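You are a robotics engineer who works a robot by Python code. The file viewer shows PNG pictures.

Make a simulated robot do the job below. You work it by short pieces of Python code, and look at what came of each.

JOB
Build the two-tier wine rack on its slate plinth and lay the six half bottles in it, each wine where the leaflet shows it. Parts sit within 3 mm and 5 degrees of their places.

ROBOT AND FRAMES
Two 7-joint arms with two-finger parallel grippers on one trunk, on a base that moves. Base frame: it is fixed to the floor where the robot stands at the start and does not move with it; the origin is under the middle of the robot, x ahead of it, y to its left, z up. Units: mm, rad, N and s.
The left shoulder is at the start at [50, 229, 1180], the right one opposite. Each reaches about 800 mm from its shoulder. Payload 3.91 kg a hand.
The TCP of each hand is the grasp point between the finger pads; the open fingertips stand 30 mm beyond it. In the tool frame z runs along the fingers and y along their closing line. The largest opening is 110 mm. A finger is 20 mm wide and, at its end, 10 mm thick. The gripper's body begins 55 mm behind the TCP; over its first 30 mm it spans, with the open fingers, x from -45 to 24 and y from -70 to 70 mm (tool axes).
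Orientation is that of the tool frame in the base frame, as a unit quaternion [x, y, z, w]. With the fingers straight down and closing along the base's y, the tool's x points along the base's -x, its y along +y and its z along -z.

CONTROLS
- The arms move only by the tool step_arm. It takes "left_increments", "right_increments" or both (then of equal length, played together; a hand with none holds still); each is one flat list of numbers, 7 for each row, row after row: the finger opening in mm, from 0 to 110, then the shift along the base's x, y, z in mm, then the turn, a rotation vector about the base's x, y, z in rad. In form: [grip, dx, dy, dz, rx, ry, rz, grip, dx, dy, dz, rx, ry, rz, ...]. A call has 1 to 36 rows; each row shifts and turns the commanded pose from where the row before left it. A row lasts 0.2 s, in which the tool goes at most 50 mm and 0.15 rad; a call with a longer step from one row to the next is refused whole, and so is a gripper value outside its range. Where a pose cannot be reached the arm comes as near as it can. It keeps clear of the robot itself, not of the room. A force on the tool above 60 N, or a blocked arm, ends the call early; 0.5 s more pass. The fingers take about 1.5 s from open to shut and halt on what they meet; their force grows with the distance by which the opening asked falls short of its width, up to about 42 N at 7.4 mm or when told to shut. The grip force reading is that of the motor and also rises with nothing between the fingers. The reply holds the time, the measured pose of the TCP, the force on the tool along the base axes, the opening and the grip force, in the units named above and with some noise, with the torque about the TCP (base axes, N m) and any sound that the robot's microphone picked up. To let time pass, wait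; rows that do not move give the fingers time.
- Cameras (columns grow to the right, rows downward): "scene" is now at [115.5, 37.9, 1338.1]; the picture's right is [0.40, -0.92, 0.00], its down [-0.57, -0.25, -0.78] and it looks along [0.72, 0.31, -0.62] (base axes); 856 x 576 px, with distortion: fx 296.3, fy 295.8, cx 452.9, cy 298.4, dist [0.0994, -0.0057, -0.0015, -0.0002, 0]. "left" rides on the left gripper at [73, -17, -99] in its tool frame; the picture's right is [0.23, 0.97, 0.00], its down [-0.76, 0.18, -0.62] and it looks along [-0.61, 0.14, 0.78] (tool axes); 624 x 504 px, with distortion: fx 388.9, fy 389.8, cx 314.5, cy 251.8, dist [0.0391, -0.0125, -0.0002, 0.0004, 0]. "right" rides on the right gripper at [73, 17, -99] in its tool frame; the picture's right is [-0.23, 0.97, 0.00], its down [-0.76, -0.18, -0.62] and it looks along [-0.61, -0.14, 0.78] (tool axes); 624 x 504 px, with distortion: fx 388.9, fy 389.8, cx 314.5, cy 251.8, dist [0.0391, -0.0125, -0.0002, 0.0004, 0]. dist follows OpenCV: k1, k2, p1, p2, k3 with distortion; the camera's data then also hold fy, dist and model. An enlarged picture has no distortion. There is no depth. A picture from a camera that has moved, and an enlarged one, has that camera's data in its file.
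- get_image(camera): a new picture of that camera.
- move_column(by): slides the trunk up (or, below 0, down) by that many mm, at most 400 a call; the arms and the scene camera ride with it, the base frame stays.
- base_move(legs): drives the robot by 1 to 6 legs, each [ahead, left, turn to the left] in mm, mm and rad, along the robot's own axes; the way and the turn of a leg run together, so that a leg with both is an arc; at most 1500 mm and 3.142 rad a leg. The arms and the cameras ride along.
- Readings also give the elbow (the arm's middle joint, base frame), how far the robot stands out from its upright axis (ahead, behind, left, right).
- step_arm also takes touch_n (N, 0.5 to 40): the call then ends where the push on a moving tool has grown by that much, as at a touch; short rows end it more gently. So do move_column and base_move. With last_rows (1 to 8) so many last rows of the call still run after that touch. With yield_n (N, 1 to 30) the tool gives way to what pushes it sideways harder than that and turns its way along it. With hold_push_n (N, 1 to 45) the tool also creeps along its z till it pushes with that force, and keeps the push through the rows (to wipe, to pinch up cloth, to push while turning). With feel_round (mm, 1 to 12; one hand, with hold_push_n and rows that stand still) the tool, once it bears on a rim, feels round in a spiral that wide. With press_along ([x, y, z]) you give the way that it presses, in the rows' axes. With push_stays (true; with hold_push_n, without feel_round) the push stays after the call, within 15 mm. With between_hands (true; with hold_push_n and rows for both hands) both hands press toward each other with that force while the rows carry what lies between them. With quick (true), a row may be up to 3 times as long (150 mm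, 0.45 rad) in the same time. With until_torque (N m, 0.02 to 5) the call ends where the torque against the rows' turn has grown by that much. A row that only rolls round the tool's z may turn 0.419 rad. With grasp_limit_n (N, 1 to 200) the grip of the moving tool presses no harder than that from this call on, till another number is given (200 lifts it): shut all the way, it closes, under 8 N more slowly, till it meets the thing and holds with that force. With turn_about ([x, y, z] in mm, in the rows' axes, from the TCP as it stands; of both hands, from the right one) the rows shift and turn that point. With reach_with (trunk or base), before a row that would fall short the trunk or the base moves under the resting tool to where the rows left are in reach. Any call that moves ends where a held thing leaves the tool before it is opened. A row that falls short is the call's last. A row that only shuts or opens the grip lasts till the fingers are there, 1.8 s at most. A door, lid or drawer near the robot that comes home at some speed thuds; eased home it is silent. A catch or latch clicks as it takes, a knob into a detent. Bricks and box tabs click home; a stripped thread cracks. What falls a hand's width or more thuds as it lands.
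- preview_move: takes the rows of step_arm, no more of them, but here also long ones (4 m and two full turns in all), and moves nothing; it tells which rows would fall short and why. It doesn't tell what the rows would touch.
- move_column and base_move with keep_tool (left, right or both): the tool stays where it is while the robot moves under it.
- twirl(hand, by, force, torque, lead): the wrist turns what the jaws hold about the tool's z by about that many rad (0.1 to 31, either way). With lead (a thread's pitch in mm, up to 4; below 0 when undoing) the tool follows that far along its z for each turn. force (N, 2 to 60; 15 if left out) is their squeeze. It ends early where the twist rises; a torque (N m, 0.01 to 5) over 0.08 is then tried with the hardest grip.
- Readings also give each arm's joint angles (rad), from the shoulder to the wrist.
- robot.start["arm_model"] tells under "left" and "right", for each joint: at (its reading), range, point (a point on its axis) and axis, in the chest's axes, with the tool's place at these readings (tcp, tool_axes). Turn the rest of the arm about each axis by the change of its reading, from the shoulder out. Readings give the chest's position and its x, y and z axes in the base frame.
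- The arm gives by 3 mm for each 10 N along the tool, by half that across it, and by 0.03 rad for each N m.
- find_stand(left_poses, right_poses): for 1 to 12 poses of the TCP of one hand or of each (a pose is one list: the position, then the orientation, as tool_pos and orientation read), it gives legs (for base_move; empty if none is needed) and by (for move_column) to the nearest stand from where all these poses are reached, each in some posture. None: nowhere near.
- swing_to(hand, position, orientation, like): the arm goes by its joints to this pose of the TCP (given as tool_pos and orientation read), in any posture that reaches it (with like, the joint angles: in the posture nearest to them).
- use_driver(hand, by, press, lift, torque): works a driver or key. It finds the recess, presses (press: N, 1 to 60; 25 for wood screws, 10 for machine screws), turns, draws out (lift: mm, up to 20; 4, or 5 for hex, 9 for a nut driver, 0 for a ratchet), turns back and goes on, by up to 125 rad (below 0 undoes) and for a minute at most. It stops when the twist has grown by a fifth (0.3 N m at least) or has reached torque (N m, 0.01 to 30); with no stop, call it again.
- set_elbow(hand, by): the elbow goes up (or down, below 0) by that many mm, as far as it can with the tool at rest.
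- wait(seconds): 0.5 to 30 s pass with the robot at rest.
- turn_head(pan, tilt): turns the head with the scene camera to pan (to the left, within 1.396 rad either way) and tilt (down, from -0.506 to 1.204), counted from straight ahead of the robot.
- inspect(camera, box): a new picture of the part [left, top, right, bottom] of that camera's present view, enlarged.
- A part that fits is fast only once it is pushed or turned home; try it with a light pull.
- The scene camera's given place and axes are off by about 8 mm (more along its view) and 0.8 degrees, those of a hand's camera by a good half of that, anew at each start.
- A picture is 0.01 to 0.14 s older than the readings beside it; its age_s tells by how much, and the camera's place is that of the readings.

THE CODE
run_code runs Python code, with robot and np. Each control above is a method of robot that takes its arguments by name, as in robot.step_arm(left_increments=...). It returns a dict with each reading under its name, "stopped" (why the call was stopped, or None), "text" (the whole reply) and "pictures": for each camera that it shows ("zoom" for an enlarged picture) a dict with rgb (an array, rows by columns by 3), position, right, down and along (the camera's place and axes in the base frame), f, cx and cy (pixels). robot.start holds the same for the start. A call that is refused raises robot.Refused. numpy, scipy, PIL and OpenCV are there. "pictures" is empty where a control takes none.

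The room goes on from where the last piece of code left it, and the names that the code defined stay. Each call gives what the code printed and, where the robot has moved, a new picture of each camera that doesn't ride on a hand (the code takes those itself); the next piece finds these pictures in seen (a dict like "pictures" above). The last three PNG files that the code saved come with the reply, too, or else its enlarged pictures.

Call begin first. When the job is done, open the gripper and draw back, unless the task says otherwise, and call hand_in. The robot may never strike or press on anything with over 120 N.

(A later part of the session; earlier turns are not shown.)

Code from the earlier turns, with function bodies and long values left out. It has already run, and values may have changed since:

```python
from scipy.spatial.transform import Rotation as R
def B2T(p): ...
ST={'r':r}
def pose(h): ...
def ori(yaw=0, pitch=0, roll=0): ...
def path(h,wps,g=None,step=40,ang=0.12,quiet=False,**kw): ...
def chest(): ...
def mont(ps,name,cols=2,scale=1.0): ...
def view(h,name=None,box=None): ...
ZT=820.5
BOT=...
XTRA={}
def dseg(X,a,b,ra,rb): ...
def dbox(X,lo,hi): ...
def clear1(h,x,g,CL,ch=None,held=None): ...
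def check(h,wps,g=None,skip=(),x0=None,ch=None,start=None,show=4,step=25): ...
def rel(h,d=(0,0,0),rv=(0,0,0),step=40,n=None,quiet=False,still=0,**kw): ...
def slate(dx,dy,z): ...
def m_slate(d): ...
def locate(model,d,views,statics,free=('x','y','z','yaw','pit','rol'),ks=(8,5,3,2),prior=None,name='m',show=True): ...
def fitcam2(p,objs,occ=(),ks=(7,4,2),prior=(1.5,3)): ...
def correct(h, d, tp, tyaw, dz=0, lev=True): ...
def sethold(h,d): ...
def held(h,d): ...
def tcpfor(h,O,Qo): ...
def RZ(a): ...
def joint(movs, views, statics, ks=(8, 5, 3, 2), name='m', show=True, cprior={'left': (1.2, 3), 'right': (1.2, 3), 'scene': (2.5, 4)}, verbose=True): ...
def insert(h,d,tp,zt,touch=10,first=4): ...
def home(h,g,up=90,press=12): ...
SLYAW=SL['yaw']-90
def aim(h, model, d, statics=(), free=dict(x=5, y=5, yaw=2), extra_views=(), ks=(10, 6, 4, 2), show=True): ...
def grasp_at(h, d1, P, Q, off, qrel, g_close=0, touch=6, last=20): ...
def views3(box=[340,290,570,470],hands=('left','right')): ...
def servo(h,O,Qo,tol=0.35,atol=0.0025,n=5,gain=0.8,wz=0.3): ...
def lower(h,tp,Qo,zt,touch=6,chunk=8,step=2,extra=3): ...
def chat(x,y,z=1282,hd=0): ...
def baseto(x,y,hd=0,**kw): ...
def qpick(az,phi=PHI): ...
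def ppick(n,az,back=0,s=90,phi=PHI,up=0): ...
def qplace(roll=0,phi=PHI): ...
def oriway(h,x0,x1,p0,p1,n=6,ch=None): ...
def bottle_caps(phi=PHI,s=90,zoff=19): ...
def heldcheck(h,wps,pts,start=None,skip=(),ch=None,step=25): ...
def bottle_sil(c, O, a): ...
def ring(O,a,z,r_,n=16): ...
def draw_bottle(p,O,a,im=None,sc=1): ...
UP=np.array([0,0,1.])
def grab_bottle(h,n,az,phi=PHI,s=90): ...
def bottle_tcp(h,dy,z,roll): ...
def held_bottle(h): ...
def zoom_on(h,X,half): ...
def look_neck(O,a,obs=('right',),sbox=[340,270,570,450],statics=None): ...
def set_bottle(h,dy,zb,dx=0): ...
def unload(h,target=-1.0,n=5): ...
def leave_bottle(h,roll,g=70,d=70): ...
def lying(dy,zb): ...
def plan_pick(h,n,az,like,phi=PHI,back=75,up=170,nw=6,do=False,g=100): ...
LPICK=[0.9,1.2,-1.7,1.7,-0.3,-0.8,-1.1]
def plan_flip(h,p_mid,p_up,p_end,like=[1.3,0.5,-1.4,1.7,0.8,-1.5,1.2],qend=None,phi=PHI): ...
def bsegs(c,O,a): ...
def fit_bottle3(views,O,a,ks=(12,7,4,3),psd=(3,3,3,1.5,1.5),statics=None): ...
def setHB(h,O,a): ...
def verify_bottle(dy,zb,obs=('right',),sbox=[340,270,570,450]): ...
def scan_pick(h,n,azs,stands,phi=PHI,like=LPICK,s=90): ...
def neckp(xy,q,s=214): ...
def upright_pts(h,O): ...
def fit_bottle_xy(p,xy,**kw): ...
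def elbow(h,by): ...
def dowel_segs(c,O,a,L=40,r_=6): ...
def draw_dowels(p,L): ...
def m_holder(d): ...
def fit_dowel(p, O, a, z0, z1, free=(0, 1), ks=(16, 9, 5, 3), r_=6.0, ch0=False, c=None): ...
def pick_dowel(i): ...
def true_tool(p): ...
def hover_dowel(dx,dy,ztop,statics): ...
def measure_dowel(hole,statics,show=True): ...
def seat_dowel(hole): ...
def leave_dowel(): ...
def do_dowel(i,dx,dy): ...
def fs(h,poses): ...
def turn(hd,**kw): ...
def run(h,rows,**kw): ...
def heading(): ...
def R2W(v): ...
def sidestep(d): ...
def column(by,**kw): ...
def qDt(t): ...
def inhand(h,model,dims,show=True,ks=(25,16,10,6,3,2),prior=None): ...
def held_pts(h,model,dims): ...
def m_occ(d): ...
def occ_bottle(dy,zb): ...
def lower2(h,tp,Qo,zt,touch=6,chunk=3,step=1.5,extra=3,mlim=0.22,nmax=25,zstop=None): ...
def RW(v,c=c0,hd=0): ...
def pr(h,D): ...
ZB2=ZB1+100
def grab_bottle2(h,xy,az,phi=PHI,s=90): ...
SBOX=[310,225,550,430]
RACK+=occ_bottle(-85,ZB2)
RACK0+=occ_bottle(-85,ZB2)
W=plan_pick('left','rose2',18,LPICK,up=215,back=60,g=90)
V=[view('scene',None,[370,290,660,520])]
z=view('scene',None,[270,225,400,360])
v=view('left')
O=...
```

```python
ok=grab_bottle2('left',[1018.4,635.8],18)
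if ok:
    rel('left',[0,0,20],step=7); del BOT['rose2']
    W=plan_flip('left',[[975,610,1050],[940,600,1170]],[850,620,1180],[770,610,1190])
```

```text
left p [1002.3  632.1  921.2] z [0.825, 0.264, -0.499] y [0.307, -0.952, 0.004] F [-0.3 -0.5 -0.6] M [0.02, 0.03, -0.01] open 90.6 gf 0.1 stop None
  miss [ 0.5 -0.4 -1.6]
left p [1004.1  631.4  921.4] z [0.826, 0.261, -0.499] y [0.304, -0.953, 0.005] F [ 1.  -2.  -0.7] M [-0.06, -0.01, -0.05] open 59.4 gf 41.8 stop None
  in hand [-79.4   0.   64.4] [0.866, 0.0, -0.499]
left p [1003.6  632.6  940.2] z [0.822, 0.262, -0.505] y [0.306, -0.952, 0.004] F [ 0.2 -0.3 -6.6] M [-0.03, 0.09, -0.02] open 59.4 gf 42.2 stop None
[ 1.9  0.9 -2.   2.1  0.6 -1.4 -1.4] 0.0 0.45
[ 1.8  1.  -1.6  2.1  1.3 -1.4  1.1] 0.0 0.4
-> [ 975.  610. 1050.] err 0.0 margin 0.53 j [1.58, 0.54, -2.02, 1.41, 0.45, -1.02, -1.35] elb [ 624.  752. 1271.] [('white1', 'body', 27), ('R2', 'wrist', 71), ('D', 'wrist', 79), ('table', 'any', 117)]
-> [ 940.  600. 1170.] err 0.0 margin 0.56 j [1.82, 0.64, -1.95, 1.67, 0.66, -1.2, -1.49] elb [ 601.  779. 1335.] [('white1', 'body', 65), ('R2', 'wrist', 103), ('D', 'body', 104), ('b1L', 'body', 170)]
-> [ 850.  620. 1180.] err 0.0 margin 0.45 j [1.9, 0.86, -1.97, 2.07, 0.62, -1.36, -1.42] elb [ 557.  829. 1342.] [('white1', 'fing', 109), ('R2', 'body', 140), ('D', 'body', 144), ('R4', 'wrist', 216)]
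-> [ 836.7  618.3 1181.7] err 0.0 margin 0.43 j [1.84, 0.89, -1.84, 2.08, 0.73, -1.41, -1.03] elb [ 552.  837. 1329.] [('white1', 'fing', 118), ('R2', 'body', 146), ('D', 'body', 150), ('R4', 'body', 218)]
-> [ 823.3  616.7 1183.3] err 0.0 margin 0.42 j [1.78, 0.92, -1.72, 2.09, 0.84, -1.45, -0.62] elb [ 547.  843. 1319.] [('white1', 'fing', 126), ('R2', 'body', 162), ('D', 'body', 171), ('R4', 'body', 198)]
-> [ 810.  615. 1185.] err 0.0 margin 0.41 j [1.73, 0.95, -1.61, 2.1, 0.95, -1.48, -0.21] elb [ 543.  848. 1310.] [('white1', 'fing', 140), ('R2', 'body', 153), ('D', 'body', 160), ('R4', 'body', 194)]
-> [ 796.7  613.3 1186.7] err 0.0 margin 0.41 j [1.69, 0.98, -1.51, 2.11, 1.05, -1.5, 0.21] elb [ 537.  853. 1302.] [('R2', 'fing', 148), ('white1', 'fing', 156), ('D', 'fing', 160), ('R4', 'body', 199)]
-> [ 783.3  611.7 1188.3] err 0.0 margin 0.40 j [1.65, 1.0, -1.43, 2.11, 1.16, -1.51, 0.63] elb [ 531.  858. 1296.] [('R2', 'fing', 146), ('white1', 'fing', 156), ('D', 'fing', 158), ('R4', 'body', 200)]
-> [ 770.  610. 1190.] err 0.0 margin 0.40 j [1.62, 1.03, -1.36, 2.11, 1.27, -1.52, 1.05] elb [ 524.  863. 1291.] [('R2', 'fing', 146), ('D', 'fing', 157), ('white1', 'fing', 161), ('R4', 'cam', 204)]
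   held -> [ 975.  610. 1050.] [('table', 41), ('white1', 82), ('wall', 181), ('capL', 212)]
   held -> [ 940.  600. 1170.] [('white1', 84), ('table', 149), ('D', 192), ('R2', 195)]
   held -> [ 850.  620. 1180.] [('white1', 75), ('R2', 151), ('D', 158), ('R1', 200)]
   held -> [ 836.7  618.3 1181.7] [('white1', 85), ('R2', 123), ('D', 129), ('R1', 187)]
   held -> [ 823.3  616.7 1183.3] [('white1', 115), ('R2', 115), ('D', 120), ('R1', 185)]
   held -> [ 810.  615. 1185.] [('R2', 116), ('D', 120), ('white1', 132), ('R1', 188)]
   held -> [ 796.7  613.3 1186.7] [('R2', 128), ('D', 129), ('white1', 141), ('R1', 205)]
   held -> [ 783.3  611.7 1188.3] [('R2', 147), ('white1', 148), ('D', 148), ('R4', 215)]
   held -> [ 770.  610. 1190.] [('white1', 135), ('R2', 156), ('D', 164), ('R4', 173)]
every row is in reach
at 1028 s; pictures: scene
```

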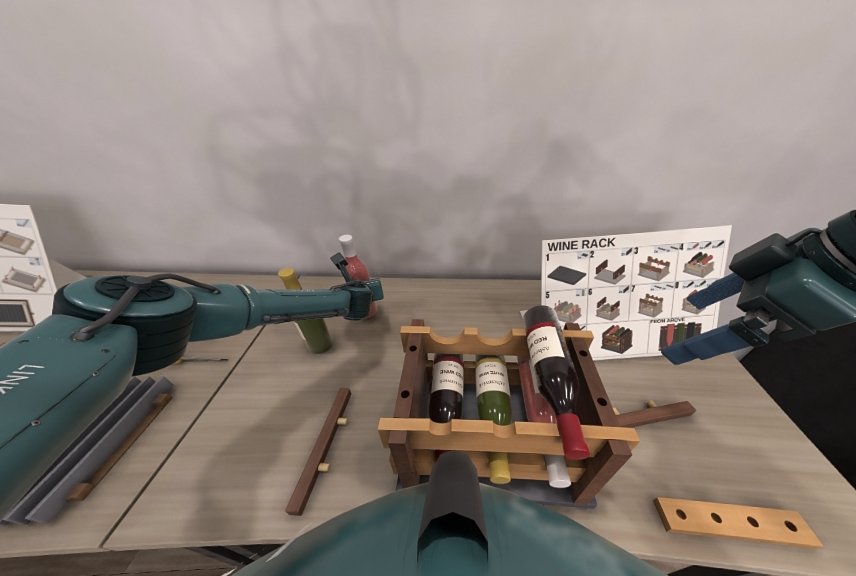

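```python
path('left',W,step=25,ang=0.1)
print(ST['r']['left_joint angles'],B2T(ST['r']['left_elbow']))
x=np.array(ST['r']['left_joint angles']); P,Q=pose('left'); c0=chest()[0]
ph,qh=bottle_tcp('left',85,ZB2+50,32); pe,qe=bottle_tcp('left',85,ZB2,32); print(ph,pe)
for bx,by in [(178,300),(178,380),(120,300),(178,220)]:
    print(bx,by); check('left',[(ph+[0,0,30],qh),(pe,qe)],g=70,x0=x,ch=chat(bx,by,1275),start=(P+[bx-c0[0],by-c0[1],0],Q))
```

```text
left p [ 768.2  610.7 1188.4] z [0.494, -0.006, -0.869] y [0.017, 1.0, 0.003] F [-0.1 -0.3 -7. ] M [-0.02, 0.05, 0.02] open 59.4 gf 42.2 stop None
[1.595, 1.031, -1.344, 2.114, 1.258, -1.522, 1.042] [ 522.3  862.8 1291.9]
[ 705.   386.3 1108.8] [ 705.   386.3 1058.8]
178 300
-> [ 705.   386.3 1138.8] err 0.0 margin 0.13 j [1.65, 0.26, -1.65, 1.65, 0.98, -1.87, 1.13] elb [ 532.  591. 1296.] [('R2', 'fing', 60), ('D', 'fing', 74), ('b2R', 'body', 90), ('R4', 'body', 100)]
-> [ 705.   386.3 1058.8] err 0.0 margin 0.16 j [1.52, 0.25, -1.75, 1.61, 0.87, -1.78, 1.2] elb [ 533.  586. 1255.] [('D', 'fing', 10), ('R4', 'cam', 23), ('R2', 'fing', 29), ('b1L', 'fing', 41)]
178 380
-> [ 705.   386.3 1138.8] err 0.0 margin 0.13 j [1.65, 0.01, -1.66, 1.41, 1.02, -1.88, 1.15] elb [ 537.  592. 1299.] [('R2', 'fing', 60), ('D', 'fing', 65), ('b2R', 'body', 90), ('R4', 'body', 100)]
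-> [ 705.   386.3 1058.8] err 0.0 margin 0.15 j [1.52, -0.01, -1.76, 1.38, 0.93, -1.78, 1.22] elb [ 537.  587. 1257.] [('D', 'fing', 10), ('R4', 'cam', 23), ('R2', 'fing', 29), ('b1L', 'fing', 41)]
120 300
-> [ 705.   386.3 1138.8] err 0.0 margin 0.25 j [1.64, 0.2, -1.66, 1.39, 0.94, -1.76, 0.97] elb [ 477.  570. 1294.] [('R2', 'fing', 60), ('D', 'fing', 74), ('b2R', 'body', 90), ('R4', 'fing', 91)]
-> [ 705.   386.3 1058.8] err 0.0 margin 0.27 j [1.51, 0.18, -1.73, 1.35, 0.85, -1.66, 1.05] elb [ 478.  565. 1254.] [('D', 'fing', 10), ('R4', 'cam', 23), ('R2', 'fing', 29), ('b1L', 'fing', 41)]
178 220
-> [ 705.   386.3 1138.8] err 0.0 margin 0.17 j [1.63, 0.51, -1.63, 1.81, 0.93, -1.84, 1.05] elb [ 508.  583. 1291.] [('R2', 'fing', 60), ('D', 'fing', 82), ('b2R', 'body', 90), ('R4', 'body', 100)]
-> [ 705.   386.3 1058.8] err 0.0 margin 0.19 j [1.5, 0.5, -1.73, 1.78, 0.8, -1.74, 1.13] elb [ 509.  579. 1252.] [('D', 'fing', 10), ('R4', 'cam', 23), ('R2', 'fing', 29), ('b1L', 'fing', 41)]
at 1038 s; pictures: scene
```

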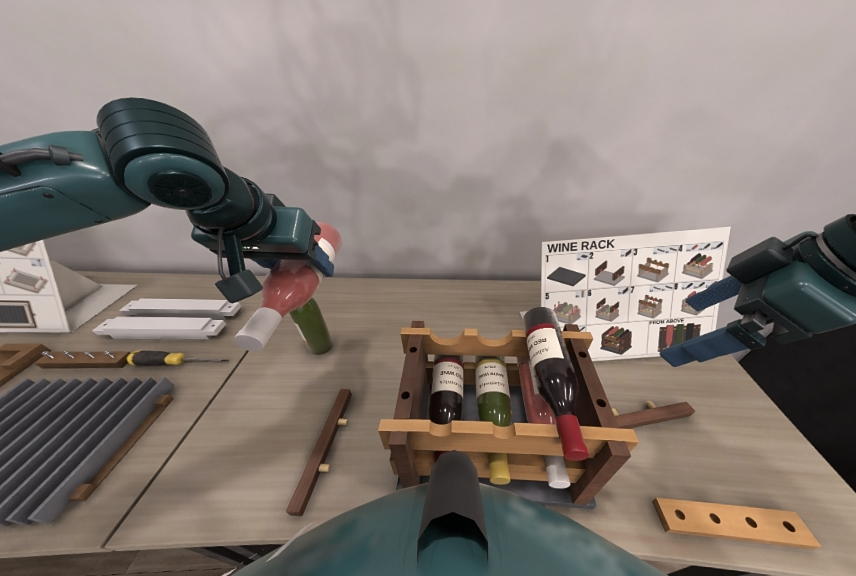

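```python
baseto(110,270,0)
ph,qh=bottle_tcp('left',85,ZB2+35,32)
WL=[(ph+[0,0,45],qh),(ph,qh)]; check('left',WL,g=60); heldcheck('left',WL,bottle_caps())
WR=[([590,110,1190],ori(85,35))]; check('right',WR)
path('right',WR); path('left',WL,step=20)
SBOX=[335,225,555,410]
O,a=held_bottle('left'); V,Zs=look_neck(O,a,sbox=SBOX)
O2,a2=fit_bottle3(V+Zs,O,a); print(O,O2,a2.round(4).tolist(),slate(125,85,ZB2))
mont([draw_bottle(p,O2,a2) for p in V+Zs],'m')
```

```text
base [ 110.7  268.5 1281.2] hd -0.1 dt 2.2 None ['stops so far: 1']
-> [ 705.   386.3 1138.8] err 0.0 margin 0.28 j [1.62, 0.28, -1.65, 1.42, 0.91, -1.72, 0.93] elb [ 464.  564. 1295.] [('R2', 'fing', 62), ('D', 'fing', 78), ('b2R', 'body', 90), ('R4', 'fing', 91)]
-> [ 705.   386.3 1093.8] err 0.0 margin 0.31 j [1.55, 0.27, -1.7, 1.4, 0.86, -1.67, 0.98] elb [ 465.  561. 1273.] [('R2', 'fing', 31), ('D', 'fing', 41), ('R4', 'cam', 57), ('b2R', 'body', 62)]
   held -> [ 705.   386.3 1138.8] [('R2', 57), ('D', 62), ('R4', 66), ('b1L', 120)]
   held -> [ 705.   386.3 1093.8] [('R2', 18), ('R4', 25), ('D', 28), ('b1L', 76)]
-> [ 590.  110. 1190.] err 0.0 margin 0.34 j [1.36, 0.88, -1.08, 1.73, 1.86, -1.43, -0.64] elb [ 369. -188. 1246.] [('C', 'fing', 124), ('R4', 'fing', 127), ('b2R', 'fing', 128), ('R2', 'fing', 154)]
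right p [ 588.   110.7 1191.4] z [0.047, 0.571, -0.819] y [-0.996, 0.09, 0.005] F [-0.1 -0.8 -0.2] M [0.01, -0.05, 0.04] open 109.8 gf 0.1 stop None
left p [ 706.   386.7 1094.6] z [0.504, 0.45, -0.737] y [0.014, 0.85, 0.527] F [-0.8 -0.2 -7.7] M [-0.04, 0.05, 0.0] open 59.4 gf 41.8 stop None
 cams [[0.7, -3.6, -0.1, 3.5, 0.4, 2.7], [0.7, -1.8, 1.4, -3.7, -0.9, 2.3]] med 0.30 n 1505
  bottle shift [-1.2 -3.1  1.5  0.8 -1.1] sd [0.1 0.3 0.2 0.4 0.3] med 0.48 n 274
[ 807.   393.7 1080.7] [ 805.9  390.1 1082.8] [-0.9998, 0.0199, -0.0054] [ 806.   393.4 1045.1]
at 1045 s; pictures: scene, m.png
```

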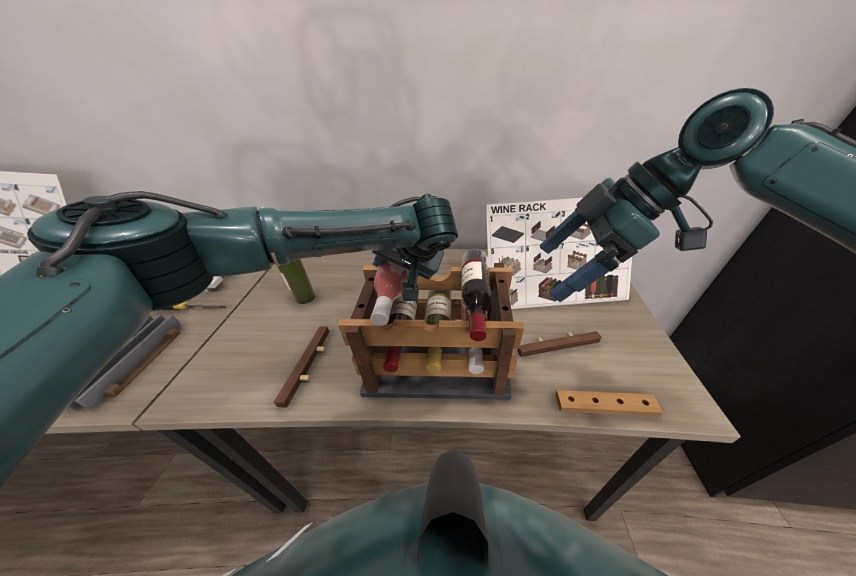

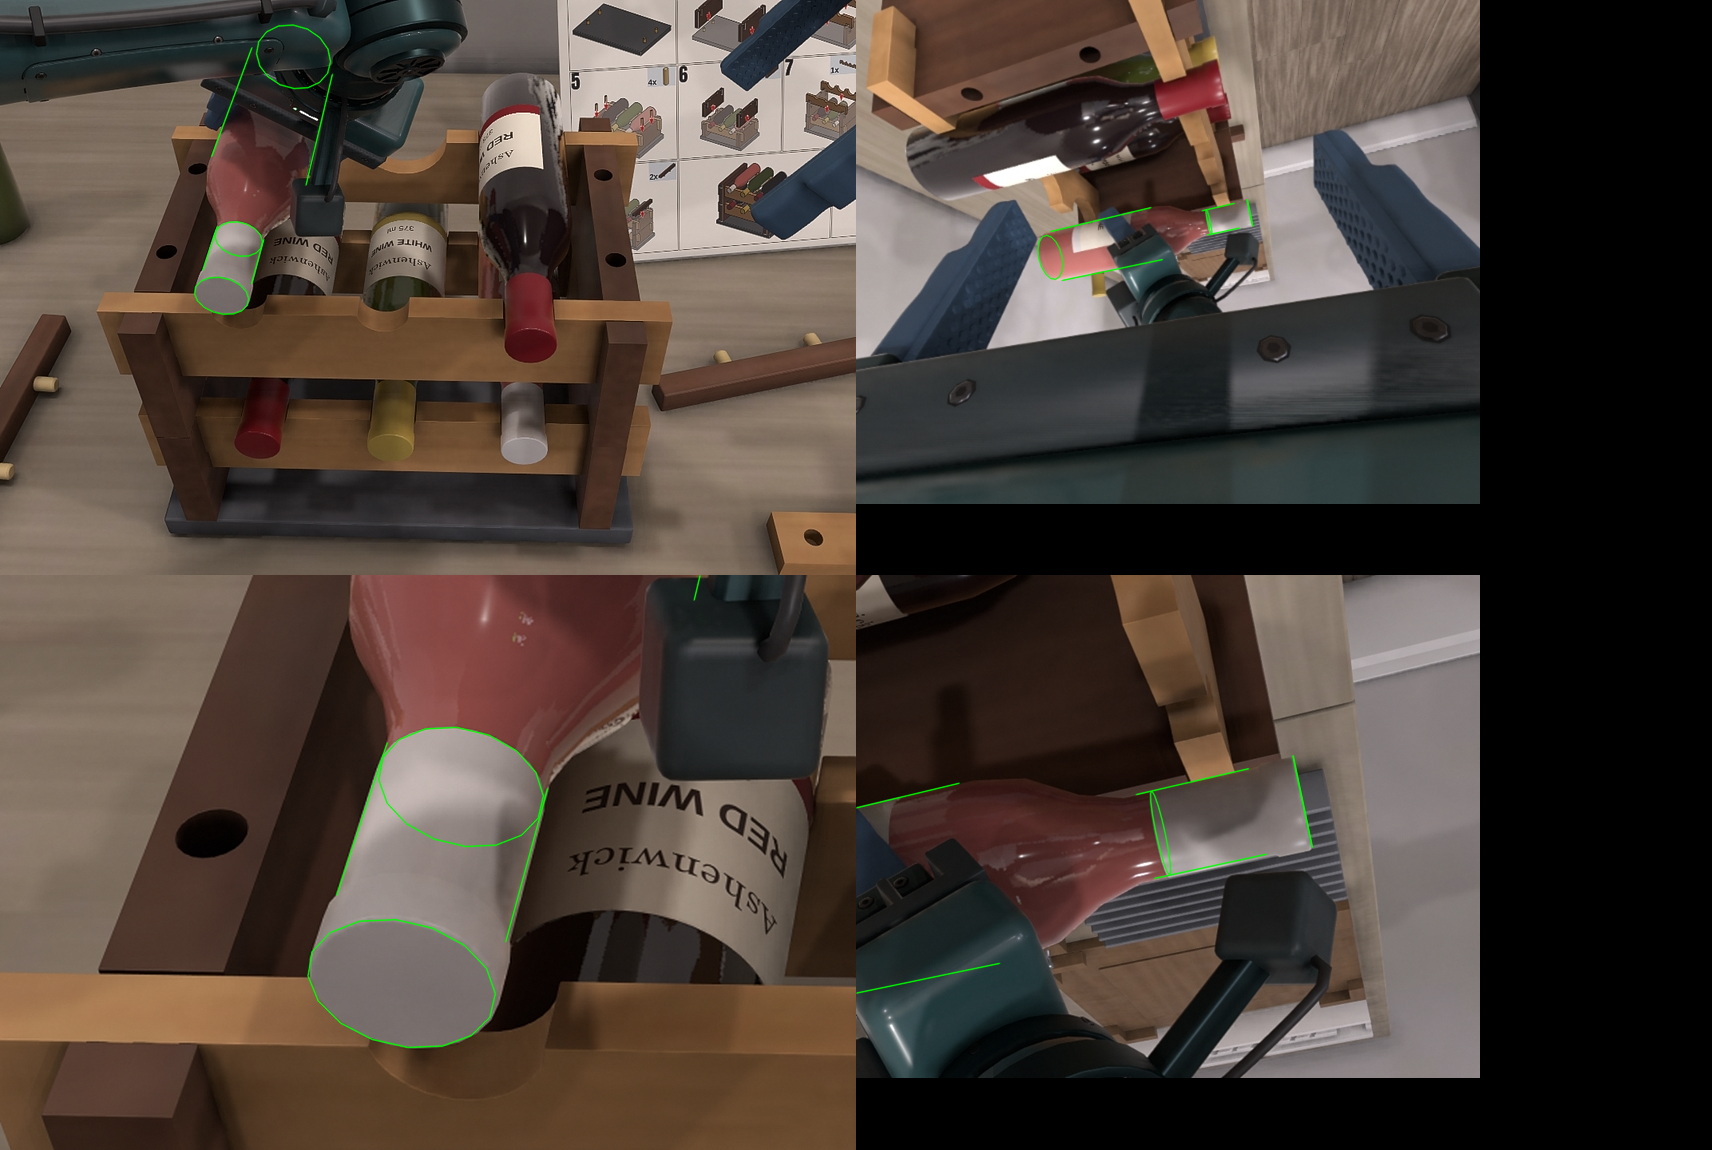

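```python
setHB('left',O2,a2)
ok=set_bottle('left',85,ZB2); print(ok)
if ok: unload('left')
```

```text
err [-1.6 -0.8 27.3] F [ 0.4  0.  -6.5] M [-0.06, 0.04, 0.0]
   err [-0.2  1.3 18.5] F [ 0.3  0.5 -7.6] M [-0.07, 0.07, 0.03]
   err [0.1 0.4 7.7] F [-0.6 -1.  -6.5] M [-0.04, -0.01, -0.03]
   err [-0.7 -0.7  3.2] F [ 0.7 -1.5 -6.1] M [-0.07, 0.03, -0.07]
   err [-0.1 -1.2  0.6] F [-1.4 -1.7 -2.1] M [-0.01, 0.02, -0.19]
True
   F [-1.5 -1.8 -0.9] M [-0.05, -0.04, -0.18] O [ 805.9  391.8 1046.3]
at 1054 s; pictures: scene
```

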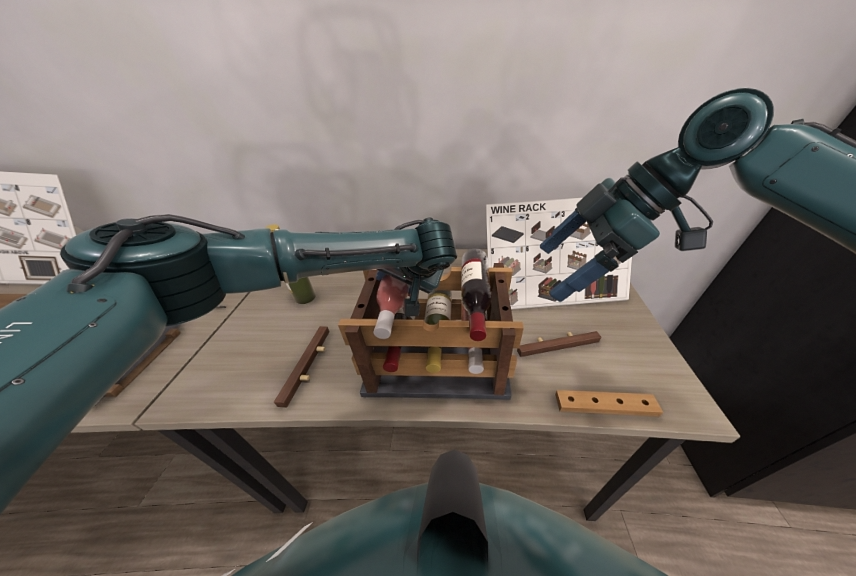

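```python
P,Q=pose('left'); u=(RZ(SLYAW)*R.from_euler('x',32,degrees=True)).apply([0,0,1])
check('left',[(P+u*65,Q),(P+u*65+[-10,10,45],Q)],g=70)
leave_bottle('left',32,g=70,d=65)
rel('left',[-10,10,45],step=20)
verify_bottle(85,ZB2,sbox=SBOX)
XTRA['b2L']=lying(85,ZB2); RACK+=occ_bottle(85,ZB2); RACK0+=occ_bottle(85,ZB2)
```

```text
-> [ 705.6  353.7 1113. ] err 0.0 margin 0.29 j [1.57, 0.18, -1.66, 1.33, 0.89, -1.71, 0.96] elb [ 469.  532. 1279.] [('R2', 'fing', 29), ('D', 'fing', 29), ('R4', 'cam', 40), ('b2R', 'body', 45)]
-> [ 695.6  363.7 1158. ] err 0.0 margin 0.22 j [1.65, 0.23, -1.62, 1.41, 0.94, -1.78, 0.94] elb [ 466.  547. 1302.] [('R2', 'fing', 60), ('b2R', 'body', 71), ('D', 'fing', 90), ('R4', 'body', 94)]
left p [ 706.3  388.9 1058. ] z [0.495, 0.456, -0.74] y [0.01, 0.848, 0.529] F [-0.1  0.1  0.6] M [-0.01, 0.01, 0.0] open 70.5 gf 0.2 stop None
left p [ 705.8  354.9 1108.9] z [0.495, 0.456, -0.74] y [0.01, 0.848, 0.529] F [-0.5  0.3 -0.4] M [0.03, 0.01, 0.0] open 70.5 gf 0.1 stop None
left p [ 695.5  366.7 1152.7] z [0.496, 0.455, -0.74] y [0.012, 0.848, 0.53] F [-0.8  0.2  0. ] M [-0.03, -0.03, 0.01] open 70.5 gf 0.1 stop None
 cams [[0.5, -3.0, 0.0, 2.9, 0.3, 2.0], [0.4, -0.4, 2.3, -2.5, 1.0, 1.0]] med 0.31 n 1508
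  bottle shift [ 1.2 -0.5  1.   0.4 -0.9] sd [0.1 0.3 0.2 0.3 0.3] med 0.47 n 323
  lies: base err [ 1.2 -0.7  1.6] top err [ 1.2 -0.1  0.1]
at 1060 s; pictures: scene, m.png
```

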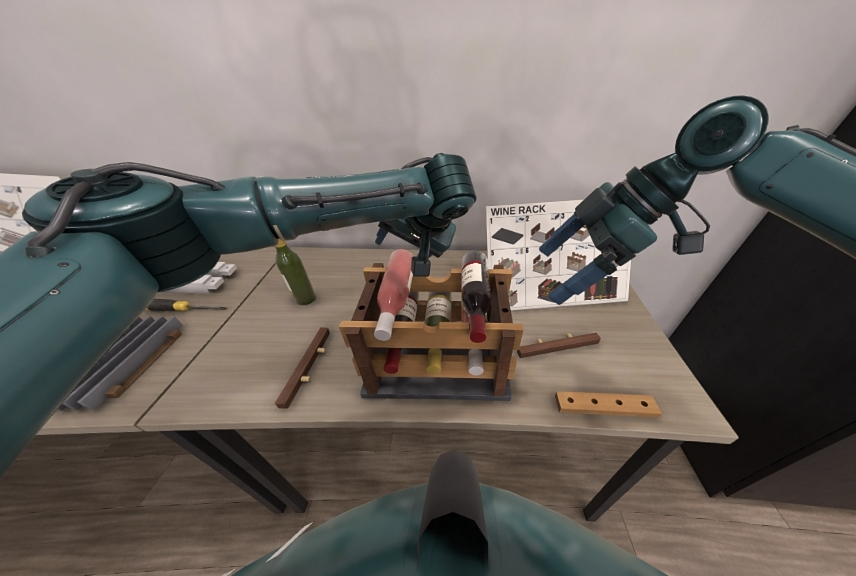

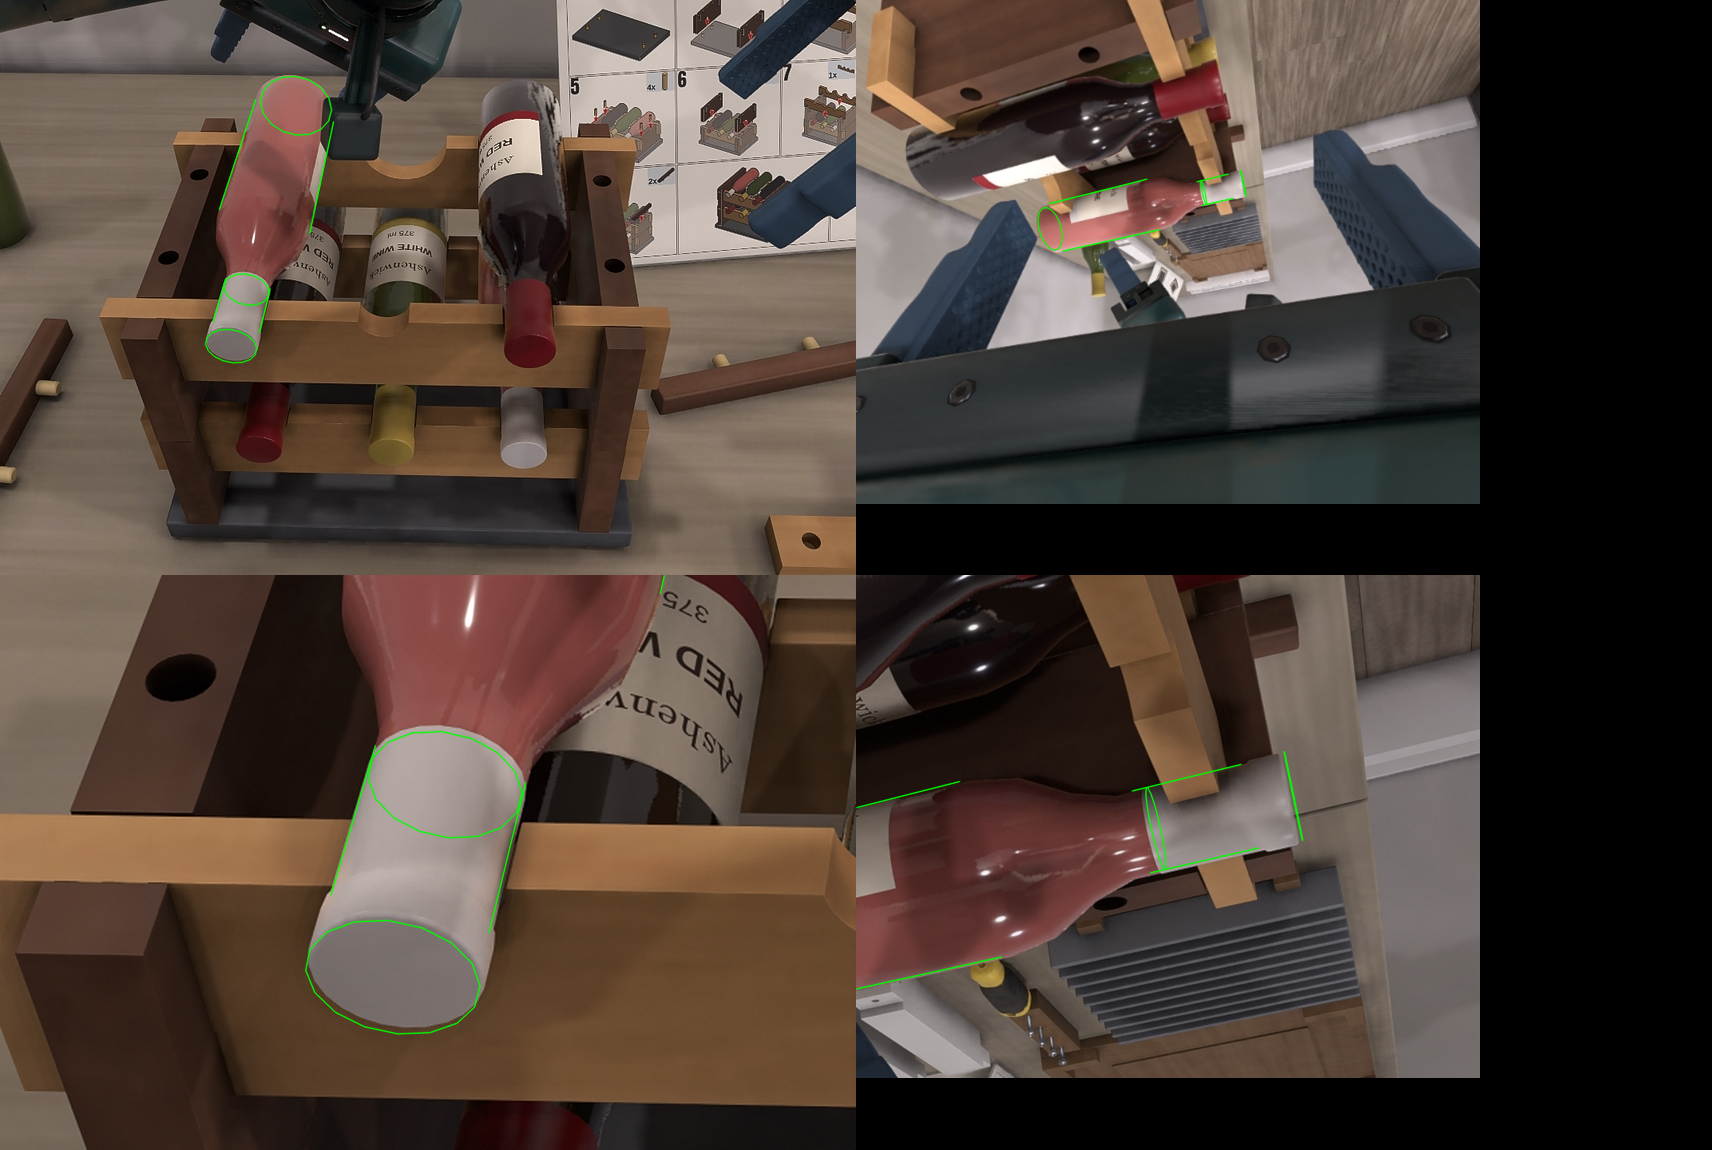

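```python
WR=[([480,-40,1190],ori(50,25))]; check('right',WR); path('right',WR)
WL=[([640,420,1185],qplace(10)),([560,520,1190],ori(-10,25))]; check('left',WL,g=70); path('left',WL,g=70)
baseto(240,540,0)
W=plan_pick('left','white1',0,LPICK,up=200,back=70,g=100)
```

```text
-> [ 480.  -40. 1190.] err 0.0 margin 0.32 j [1.34, 1.53, -1.05, 2.19, 1.82, -1.39, -0.19] elb [ 191. -269. 1286.] [('R4', 'fing', 129), ('C', 'fing', 134), ('b2R', 'fing', 144), ('R2', 'fing', 170)]
right p [ 483.8  -40.5 1193.5] z [0.276, 0.328, -0.903] y [-0.768, 0.64, -0.002] F [ 0.7 -0.5  0.5] M [-0.01, 0.0, 0.02] open 109.8 gf 0.1 stop None
-> [ 640.  420. 1185.] err 0.0 margin 0.23 j [1.59, 0.62, -1.38, 1.83, 1.09, -1.7, 1.06] elb [ 424.  662. 1287.] [('b2L', 'fing', 49), ('R2', 'fing', 93), ('D', 'fing', 105), ('b2R', 'fing', 105)]
-> [ 560.  520. 1190.] err 0.0 margin 0.33 j [1.52, 1.12, -1.22, 2.12, 1.4, -1.55, 0.8] elb [ 313.  768. 1277.] [('b2L', 'fing', 79), ('R4', 'fing', 107), ('D', 'fing', 109), ('R2', 'fing', 161)]
left p [ 558.8  517.  1192.1] z [0.423, -0.073, -0.903] y [0.174, 0.985, 0.002] F [-0.5  0.4  0.3] M [-0.02, -0.03, 0.0] open 70.5 gf 0.0 stop None
base [ 239.9  538.7 1278.8] hd -0.4 dt 2.8 None ['stops so far: 1']
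pick [ 1.   0.6 -1.5  1.3 -0.  -0.7 -1.6] 0.0 0.97 [ 519.5  915.9 1129. ]
high [ 1.3  0.9 -1.4  2.   0.4 -1.2 -1.8] 0.0 0.52 [ 497.4  992.  1219. ]
-> [ 709.7  776.3 1179.3] err 0.0 margin 0.37 j [1.48, 1.07, -1.24, 2.14, 1.23, -1.51, 0.41] elb [ 457. 1030. 1270.] [('white1', 'fing', 191), ('R2', 'fing', 268), ('R4', 'fing', 270), ('D', 'fing', 275)]
-> [ 730.3  767.4 1167.5] err 0.0 margin 0.38 j [1.49, 1.03, -1.33, 2.14, 1.06, -1.45, 0.0] elb [ 468. 1023. 1269.] [('white1', 'fing', 161), ('R4', 'body', 266), ('R2', 'fing', 266), ('D', 'fing', 273)]
-> [ 750.9  758.6 1155.6] err 0.0 margin 0.38 j [1.5, 1.0, -1.43, 2.12, 0.9, -1.37, -0.41] elb [ 478. 1016. 1268.] [('white1', 'fing', 138), ('R4', 'body', 260), ('R2', 'fing', 269), ('D', 'body', 270)]
-> [ 771.5  749.7 1143.7] err 0.0 margin 0.40 j [1.53, 0.96, -1.55, 2.1, 0.74, -1.29, -0.81] elb [ 487. 1008. 1270.] [('white1', 'fing', 118), ('R2', 'body', 255), ('table', 'any', 260), ('R4', 'body', 264)]
-> [ 792.2  740.8 1131.9] err 0.0 margin 0.42 j [1.56, 0.92, -1.68, 2.05, 0.57, -1.2, -1.21] elb [ 497. 1000. 1274.] [('white1', 'fing', 101), ('R2', 'body', 213), ('D', 'body', 227), ('R4', 'body', 249)]
-> [ 812.8  731.9 1120. ] err 0.0 margin 0.47 j [1.61, 0.87, -1.83, 2.0, 0.41, -1.09, -1.59] elb [ 508.  990. 1281.] [('white1', 'fing', 84), ('R2', 'body', 196), ('D', 'fing', 210), ('R4', 'body', 222)]
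-> [822.8 731.9 940. ] err 0.0 margin 0.54 j [1.23, 0.71, -1.91, 1.66, -0.05, -0.94, -1.28] elb [ 524.  953. 1189.] [('white1', 'fing', 44), ('capL', 'body', 90), ('table', 'any', 95), ('R2', 'fing', 182)]
-> [832.8 731.9 920. ] err 0.0 margin 0.66 j [1.19, 0.66, -1.91, 1.56, -0.08, -0.9, -1.25] elb [ 528.  942. 1178.] [('white1', 'fing', 37), ('capL', 'body', 71), ('table', 'any', 75), ('R1', 'fing', 183)]
-> [892.8 731.9 920. ] err 0.0 margin 0.66 j [1.22, 0.54, -1.9, 1.29, 0.0, -0.73, -1.29] elb [ 548.  910. 1178.] [('capL', 'body', 72), ('table', 'any', 75), ('R1', 'fing', 184), ('R2', 'body', 184)]
every row is in reach
at 1067 s; pictures: scene
```

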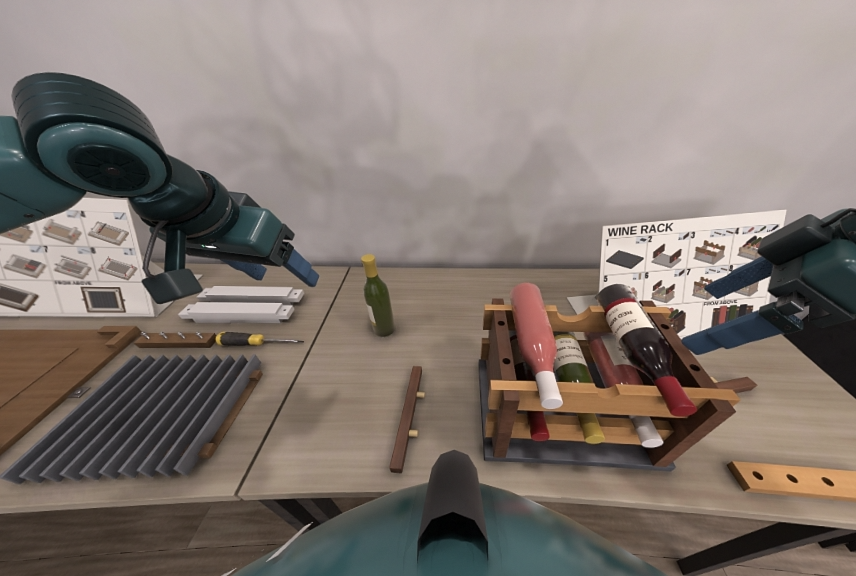

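```python
V=[view('scene',None,[465,275,745,490])]; joint([],V,RACK,ks=(8,5,3,2),show=False)
z=view('scene',None,[320,240,440,350]); z['extra']=V[0]['extra']
O,a=fit_bottle3([z],np.array([*BOT['white1'],ZT]),UP+np.array([1e-4,0,0]),ks=(15,9,5,3),psd=(5,5,0.3,0.2,0.2),statics=RACK); print(O,BOT)
path('left',W,g=100,step=30)
v=view('left'); print(fit_bottle_xy(v,O[:2]))
mont([draw_bottle(z,O,UP),draw_bottle(v,O,UP)],'m')
```

```text
cams [[-0.7, -3.5, 0.6, 3.3, 0.4, 1.6]] med 0.33 n 1196
  bottle shift [ 0.4  0.2 -0.   0.1 -0. ] sd [0.6 0.2 0.3 0.2 0.2] med 0.26 n 98
[909.6 732.1 820.5] {'white1': [909.2386278521656, 731.8912916249675]}
left p [832.1 730.4 919.9] z [0.868, -0.003, -0.497] y [-0.004, -1.0, -0.0] F [-0.1 -0.3 -0.4] M [-0.04, 0.01, -0.02] open 100.4 gf 0.1 stop None
  bottle [913.  730.1] n 47 med 0.67
[911.2 730.3]
at 1075 s; pictures: scene, m.png
```

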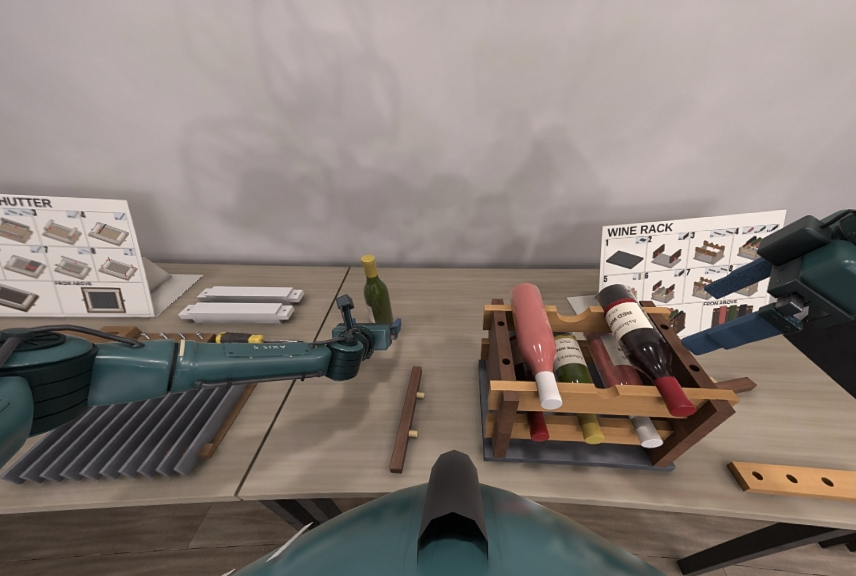

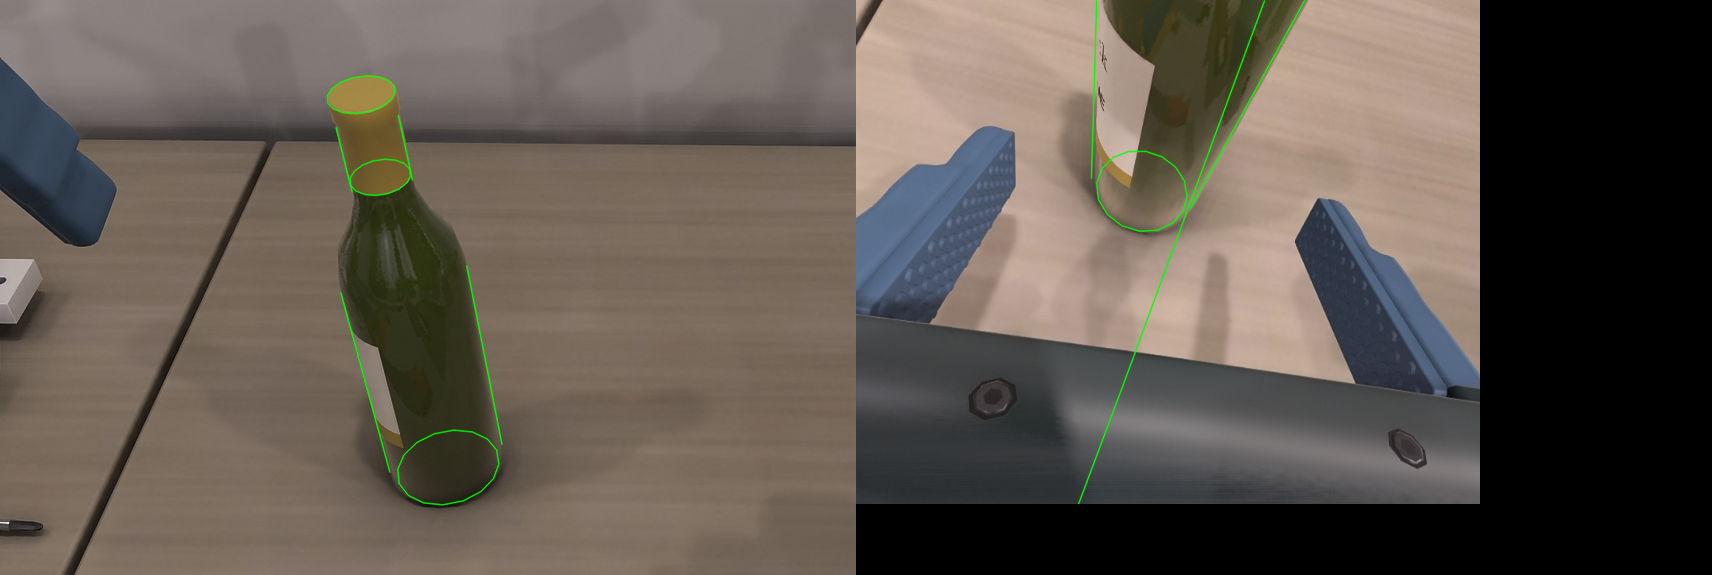

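```python
ok=grab_bottle2('left',[909.8,730.8],0)
if ok:
    rel('left',[0,0,20],step=7); del BOT['white1']
    W=plan_flip('left',[[870,731,1000]],[810,731,1130],[730,730,1190])
```

```text
left p [892.7 731.2 919. ] z [0.865, 0.002, -0.502] y [0.003, -1.0, -0.0] F [ 0.2  0.5 -0.8] M [0.01, -0.02, 0.0] open 100.4 gf 0.0 stop None
  miss [-0.1  1.7  1.8]
left p [892.9 731.8 920.1] z [0.864, -0.002, -0.503] y [-0.004, -1.0, -0.002] F [0.4 2.5 0.5] M [0.03, 0.01, 0.06] open 59.3 gf 41.4 stop None
  in hand [-78.8   0.   62.8] [0.865, 0.0, -0.503]
left p [892.4 731.1 937.9] z [0.862, -0.004, -0.507] y [-0.005, -1.0, -0.001] F [-0.4 -0.2 -6.7] M [0.01, 0.13, -0.01] open 59.3 gf 41.9 stop None
[ 1.7  0.9 -1.9  2.   0.4 -1.1 -1.6] 0.0 0.5
[ 1.8  0.9 -1.6  2.   1.3 -1.4  1.2] 0.0 0.47
-> [ 870.  731. 1000.] err 0.0 margin 0.66 j [1.39, 0.68, -1.9, 1.6, 0.17, -0.86, -1.43] elb [ 540.  945. 1227.] [('table', 'any', 114), ('capL', 'body', 116), ('R2', 'body', 184), ('R1', 'body', 186)]
-> [ 810.  731. 1130.] err 0.0 margin 0.50 j [1.67, 0.87, -1.86, 2.01, 0.45, -1.09, -1.59] elb [ 506.  989. 1293.] [('capL', 'body', 171), ('table', 'any', 177), ('R2', 'body', 184), ('R1', 'body', 196)]
-> [ 796.7  730.8 1140. ] err 0.0 margin 0.47 j [1.6, 0.89, -1.71, 2.04, 0.57, -1.2, -1.17] elb [ 504.  992. 1282.] [('R2', 'body', 199), ('D', 'body', 213), ('R4', 'body', 227), ('b2L', 'body', 244)]
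-> [ 783.3  730.7 1150. ] err 0.0 margin 0.45 j [1.54, 0.89, -1.57, 2.06, 0.69, -1.31, -0.74] elb [ 504.  992. 1273.] [('R2', 'body', 215), ('D', 'body', 229), ('b2L', 'body', 254), ('R4', 'body', 256)]
-> [ 770.   730.5 1160. ] err 0.0 margin 0.44 j [1.49, 0.88, -1.43, 2.07, 0.8, -1.41, -0.3] elb [ 504.  991. 1265.] [('R4', 'body', 240), ('R2', 'body', 240), ('D', 'body', 242), ('b2L', 'body', 273)]
-> [ 756.7  730.3 1170. ] err 0.0 margin 0.44 j [1.45, 0.87, -1.31, 2.07, 0.92, -1.51, 0.15] elb [ 506.  990. 1259.] [('R2', 'body', 234), ('R4', 'body', 236), ('D', 'body', 237), ('b2L', 'body', 263)]
-> [ 743.3  730.2 1180. ] err 0.0 margin 0.40 j [1.42, 0.86, -1.2, 2.06, 1.03, -1.6, 0.6] elb [ 508.  987. 1253.] [('R2', 'fing', 236), ('D', 'body', 241), ('R4', 'body', 246), ('b2L', 'body', 265)]
-> [ 730.  730. 1190.] err 0.0 margin 0.32 j [1.39, 0.84, -1.1, 2.04, 1.14, -1.69, 1.05] elb [ 510.  984. 1249.] [('R2', 'fing', 238), ('D', 'fing', 252), ('R4', 'body', 256), ('b2L', 'fing', 280)]
   held -> [ 870.  731. 1000.] [('table', 38), ('capL', 131), ('R1', 247), ('R2', 247)]
   held -> [ 810.  731. 1130.] [('table', 101), ('capL', 139), ('R2', 229), ('R1', 239)]
   held -> [ 796.7  730.8 1140. ] [('R2', 194), ('capL', 206), ('table', 209), ('D', 210)]
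   held -> [ 783.3  730.7 1150. ] [('R2', 180), ('D', 195), ('capL', 213), ('table', 219)]
   held -> [ 770.   730.5 1160. ] [('R2', 180), ('D', 195), ('R1', 228), ('b2L', 228)]
   held -> [ 756.7  730.3 1170. ] [('R2', 184), ('D', 199), ('b2L', 232), ('R1', 238)]
   held -> [ 743.3  730.2 1180. ] [('R2', 205), ('D', 217), ('b2L', 248), ('R1', 265)]
   held -> [ 730.  730. 1190.] [('torso', 223), ('R2', 235), ('D', 248), ('R4', 265)]
every row is in reach
at 1082 s; pictures: scene
```

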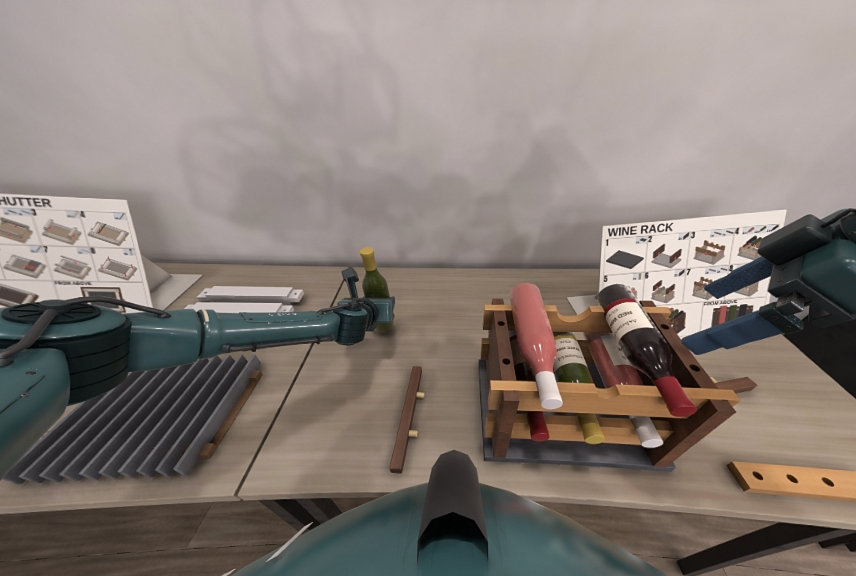

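```python
path('left',W,step=25,ang=0.1)
elbow('left',35)
baseto(150,250,0)
ph,qh=bottle_tcp('left',0,ZB2+40,0); pe,qe=bottle_tcp('left',0,ZB2,0)
WL=[(ph+[0,0,55],qh),(ph,qh)]; x=check('left',WL,g=60); heldcheck('left',WL,bottle_caps()); check('left',[(pe,qe)],g=66,x0=x,start=(ph,qh))
WR=[([590,60,1180],ori(85,35))]; check('right',WR)
path('right',WR); path('left',WL,step=20)
SBOX=[320,225,550,420]
O,a=held_bottle('left'); V,Zs=look_neck(O,a,sbox=SBOX)
O2,a2=fit_bottle3(V+Zs,O,a); print(O,O2,a2.round(4).tolist(),slate(125,0,ZB2))
mont([draw_bottle(p,O2,a2) for p in V+Zs],'m')
```

```text
left p [ 729.1  732.4 1193.9] z [0.495, -0.011, -0.869] y [0.017, 1.0, -0.004] F [ 0.2 -0.2 -6.8] M [-0.01, 0.04, 0.0] open 59.3 gf 41.6 stop None
  elbow [ 500.9  996.8 1293.8] [1.627, 0.899, -1.358, 2.033, 1.253, -1.552, 1.098]
base [ 152.5  246.6 1278.8] hd -0.6 dt 3.5 None ['stops so far: 1']
-> [ 705.1  309.8 1154.8] err 0.0 margin 0.46 j [1.58, 0.44, -1.45, 1.67, 1.1, -1.51, 1.21] elb [ 495.  587. 1283.] [('b2L', 'fing', 58), ('b2R', 'fing', 60), ('R2', 'fing', 92), ('D', 'fing', 102)]
-> [ 705.1  309.8 1099.8] err 0.0 margin 0.53 j [1.49, 0.45, -1.51, 1.68, 1.0, -1.43, 1.25] elb [ 493.  588. 1257.] [('b2R', 'fing', 20), ('b2L', 'fing', 21), ('R2', 'fing', 44), ('R4', 'cam', 81)]
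   held -> [ 705.1  309.8 1154.8] [('b2L', 55), ('b2R', 67), ('R2', 70), ('R4', 82)]
   held -> [ 705.1  309.8 1099.8] [('R2', 21), ('R4', 28), ('b2L', 33), ('b2R', 33)]
-> [ 705.1  309.8 1059.8] err 0.0 margin 0.61 j [1.43, 0.44, -1.56, 1.67, 0.93, -1.37, 1.28] elb [ 491.  587. 1237.] [('b2L', 'fing', 1), ('b2R', 'fing', 2), ('R2', 'fing', 28), ('R4', 'cam', 41)]
-> [ 590.   60. 1180.] err 0.0 margin 0.37 j [1.29, 1.02, -1.02, 1.89, 1.89, -1.41, -0.64] elb [ 370. -240. 1239.] [('R4', 'fing', 135), ('C', 'fing', 140), ('b2R', 'fing', 156), ('R2', 'fing', 163)]
right p [ 589.3   60.  1179.6] z [0.049, 0.571, -0.82] y [-0.996, 0.088, 0.002] F [-0.6 -0.3  0.3] M [-0.01, 0.0, 0.01] open 109.8 gf 0.0 stop None
left p [ 703.3  309.6 1096.3] z [0.502, -0.009, -0.865] y [0.016, 1.0, -0.001] F [ 0.7  0.1 -6.8] M [-0.01, 0.05, 0.01] open 59.3 gf 41.9 stop None
 cams [[0.8, -2.8, -0.3, 2.9, 0.4, 1.9], [2.1, -2.5, 0.8, 3.0, 1.7, 1.3]] med 0.33 n 1433
  bottle shift [ 0.2 -2.8  0.5  0.2 -1.3] sd [0.1 0.3 0.2 0.3 0.3] med 0.68 n 303
[ 802.9  308.  1081.6] [ 803.2  305.  1082.8] [-0.9998, 0.0171, -0.0082] [ 804.8  308.4 1045.1]
at 1101 s; pictures: scene, m.png
```

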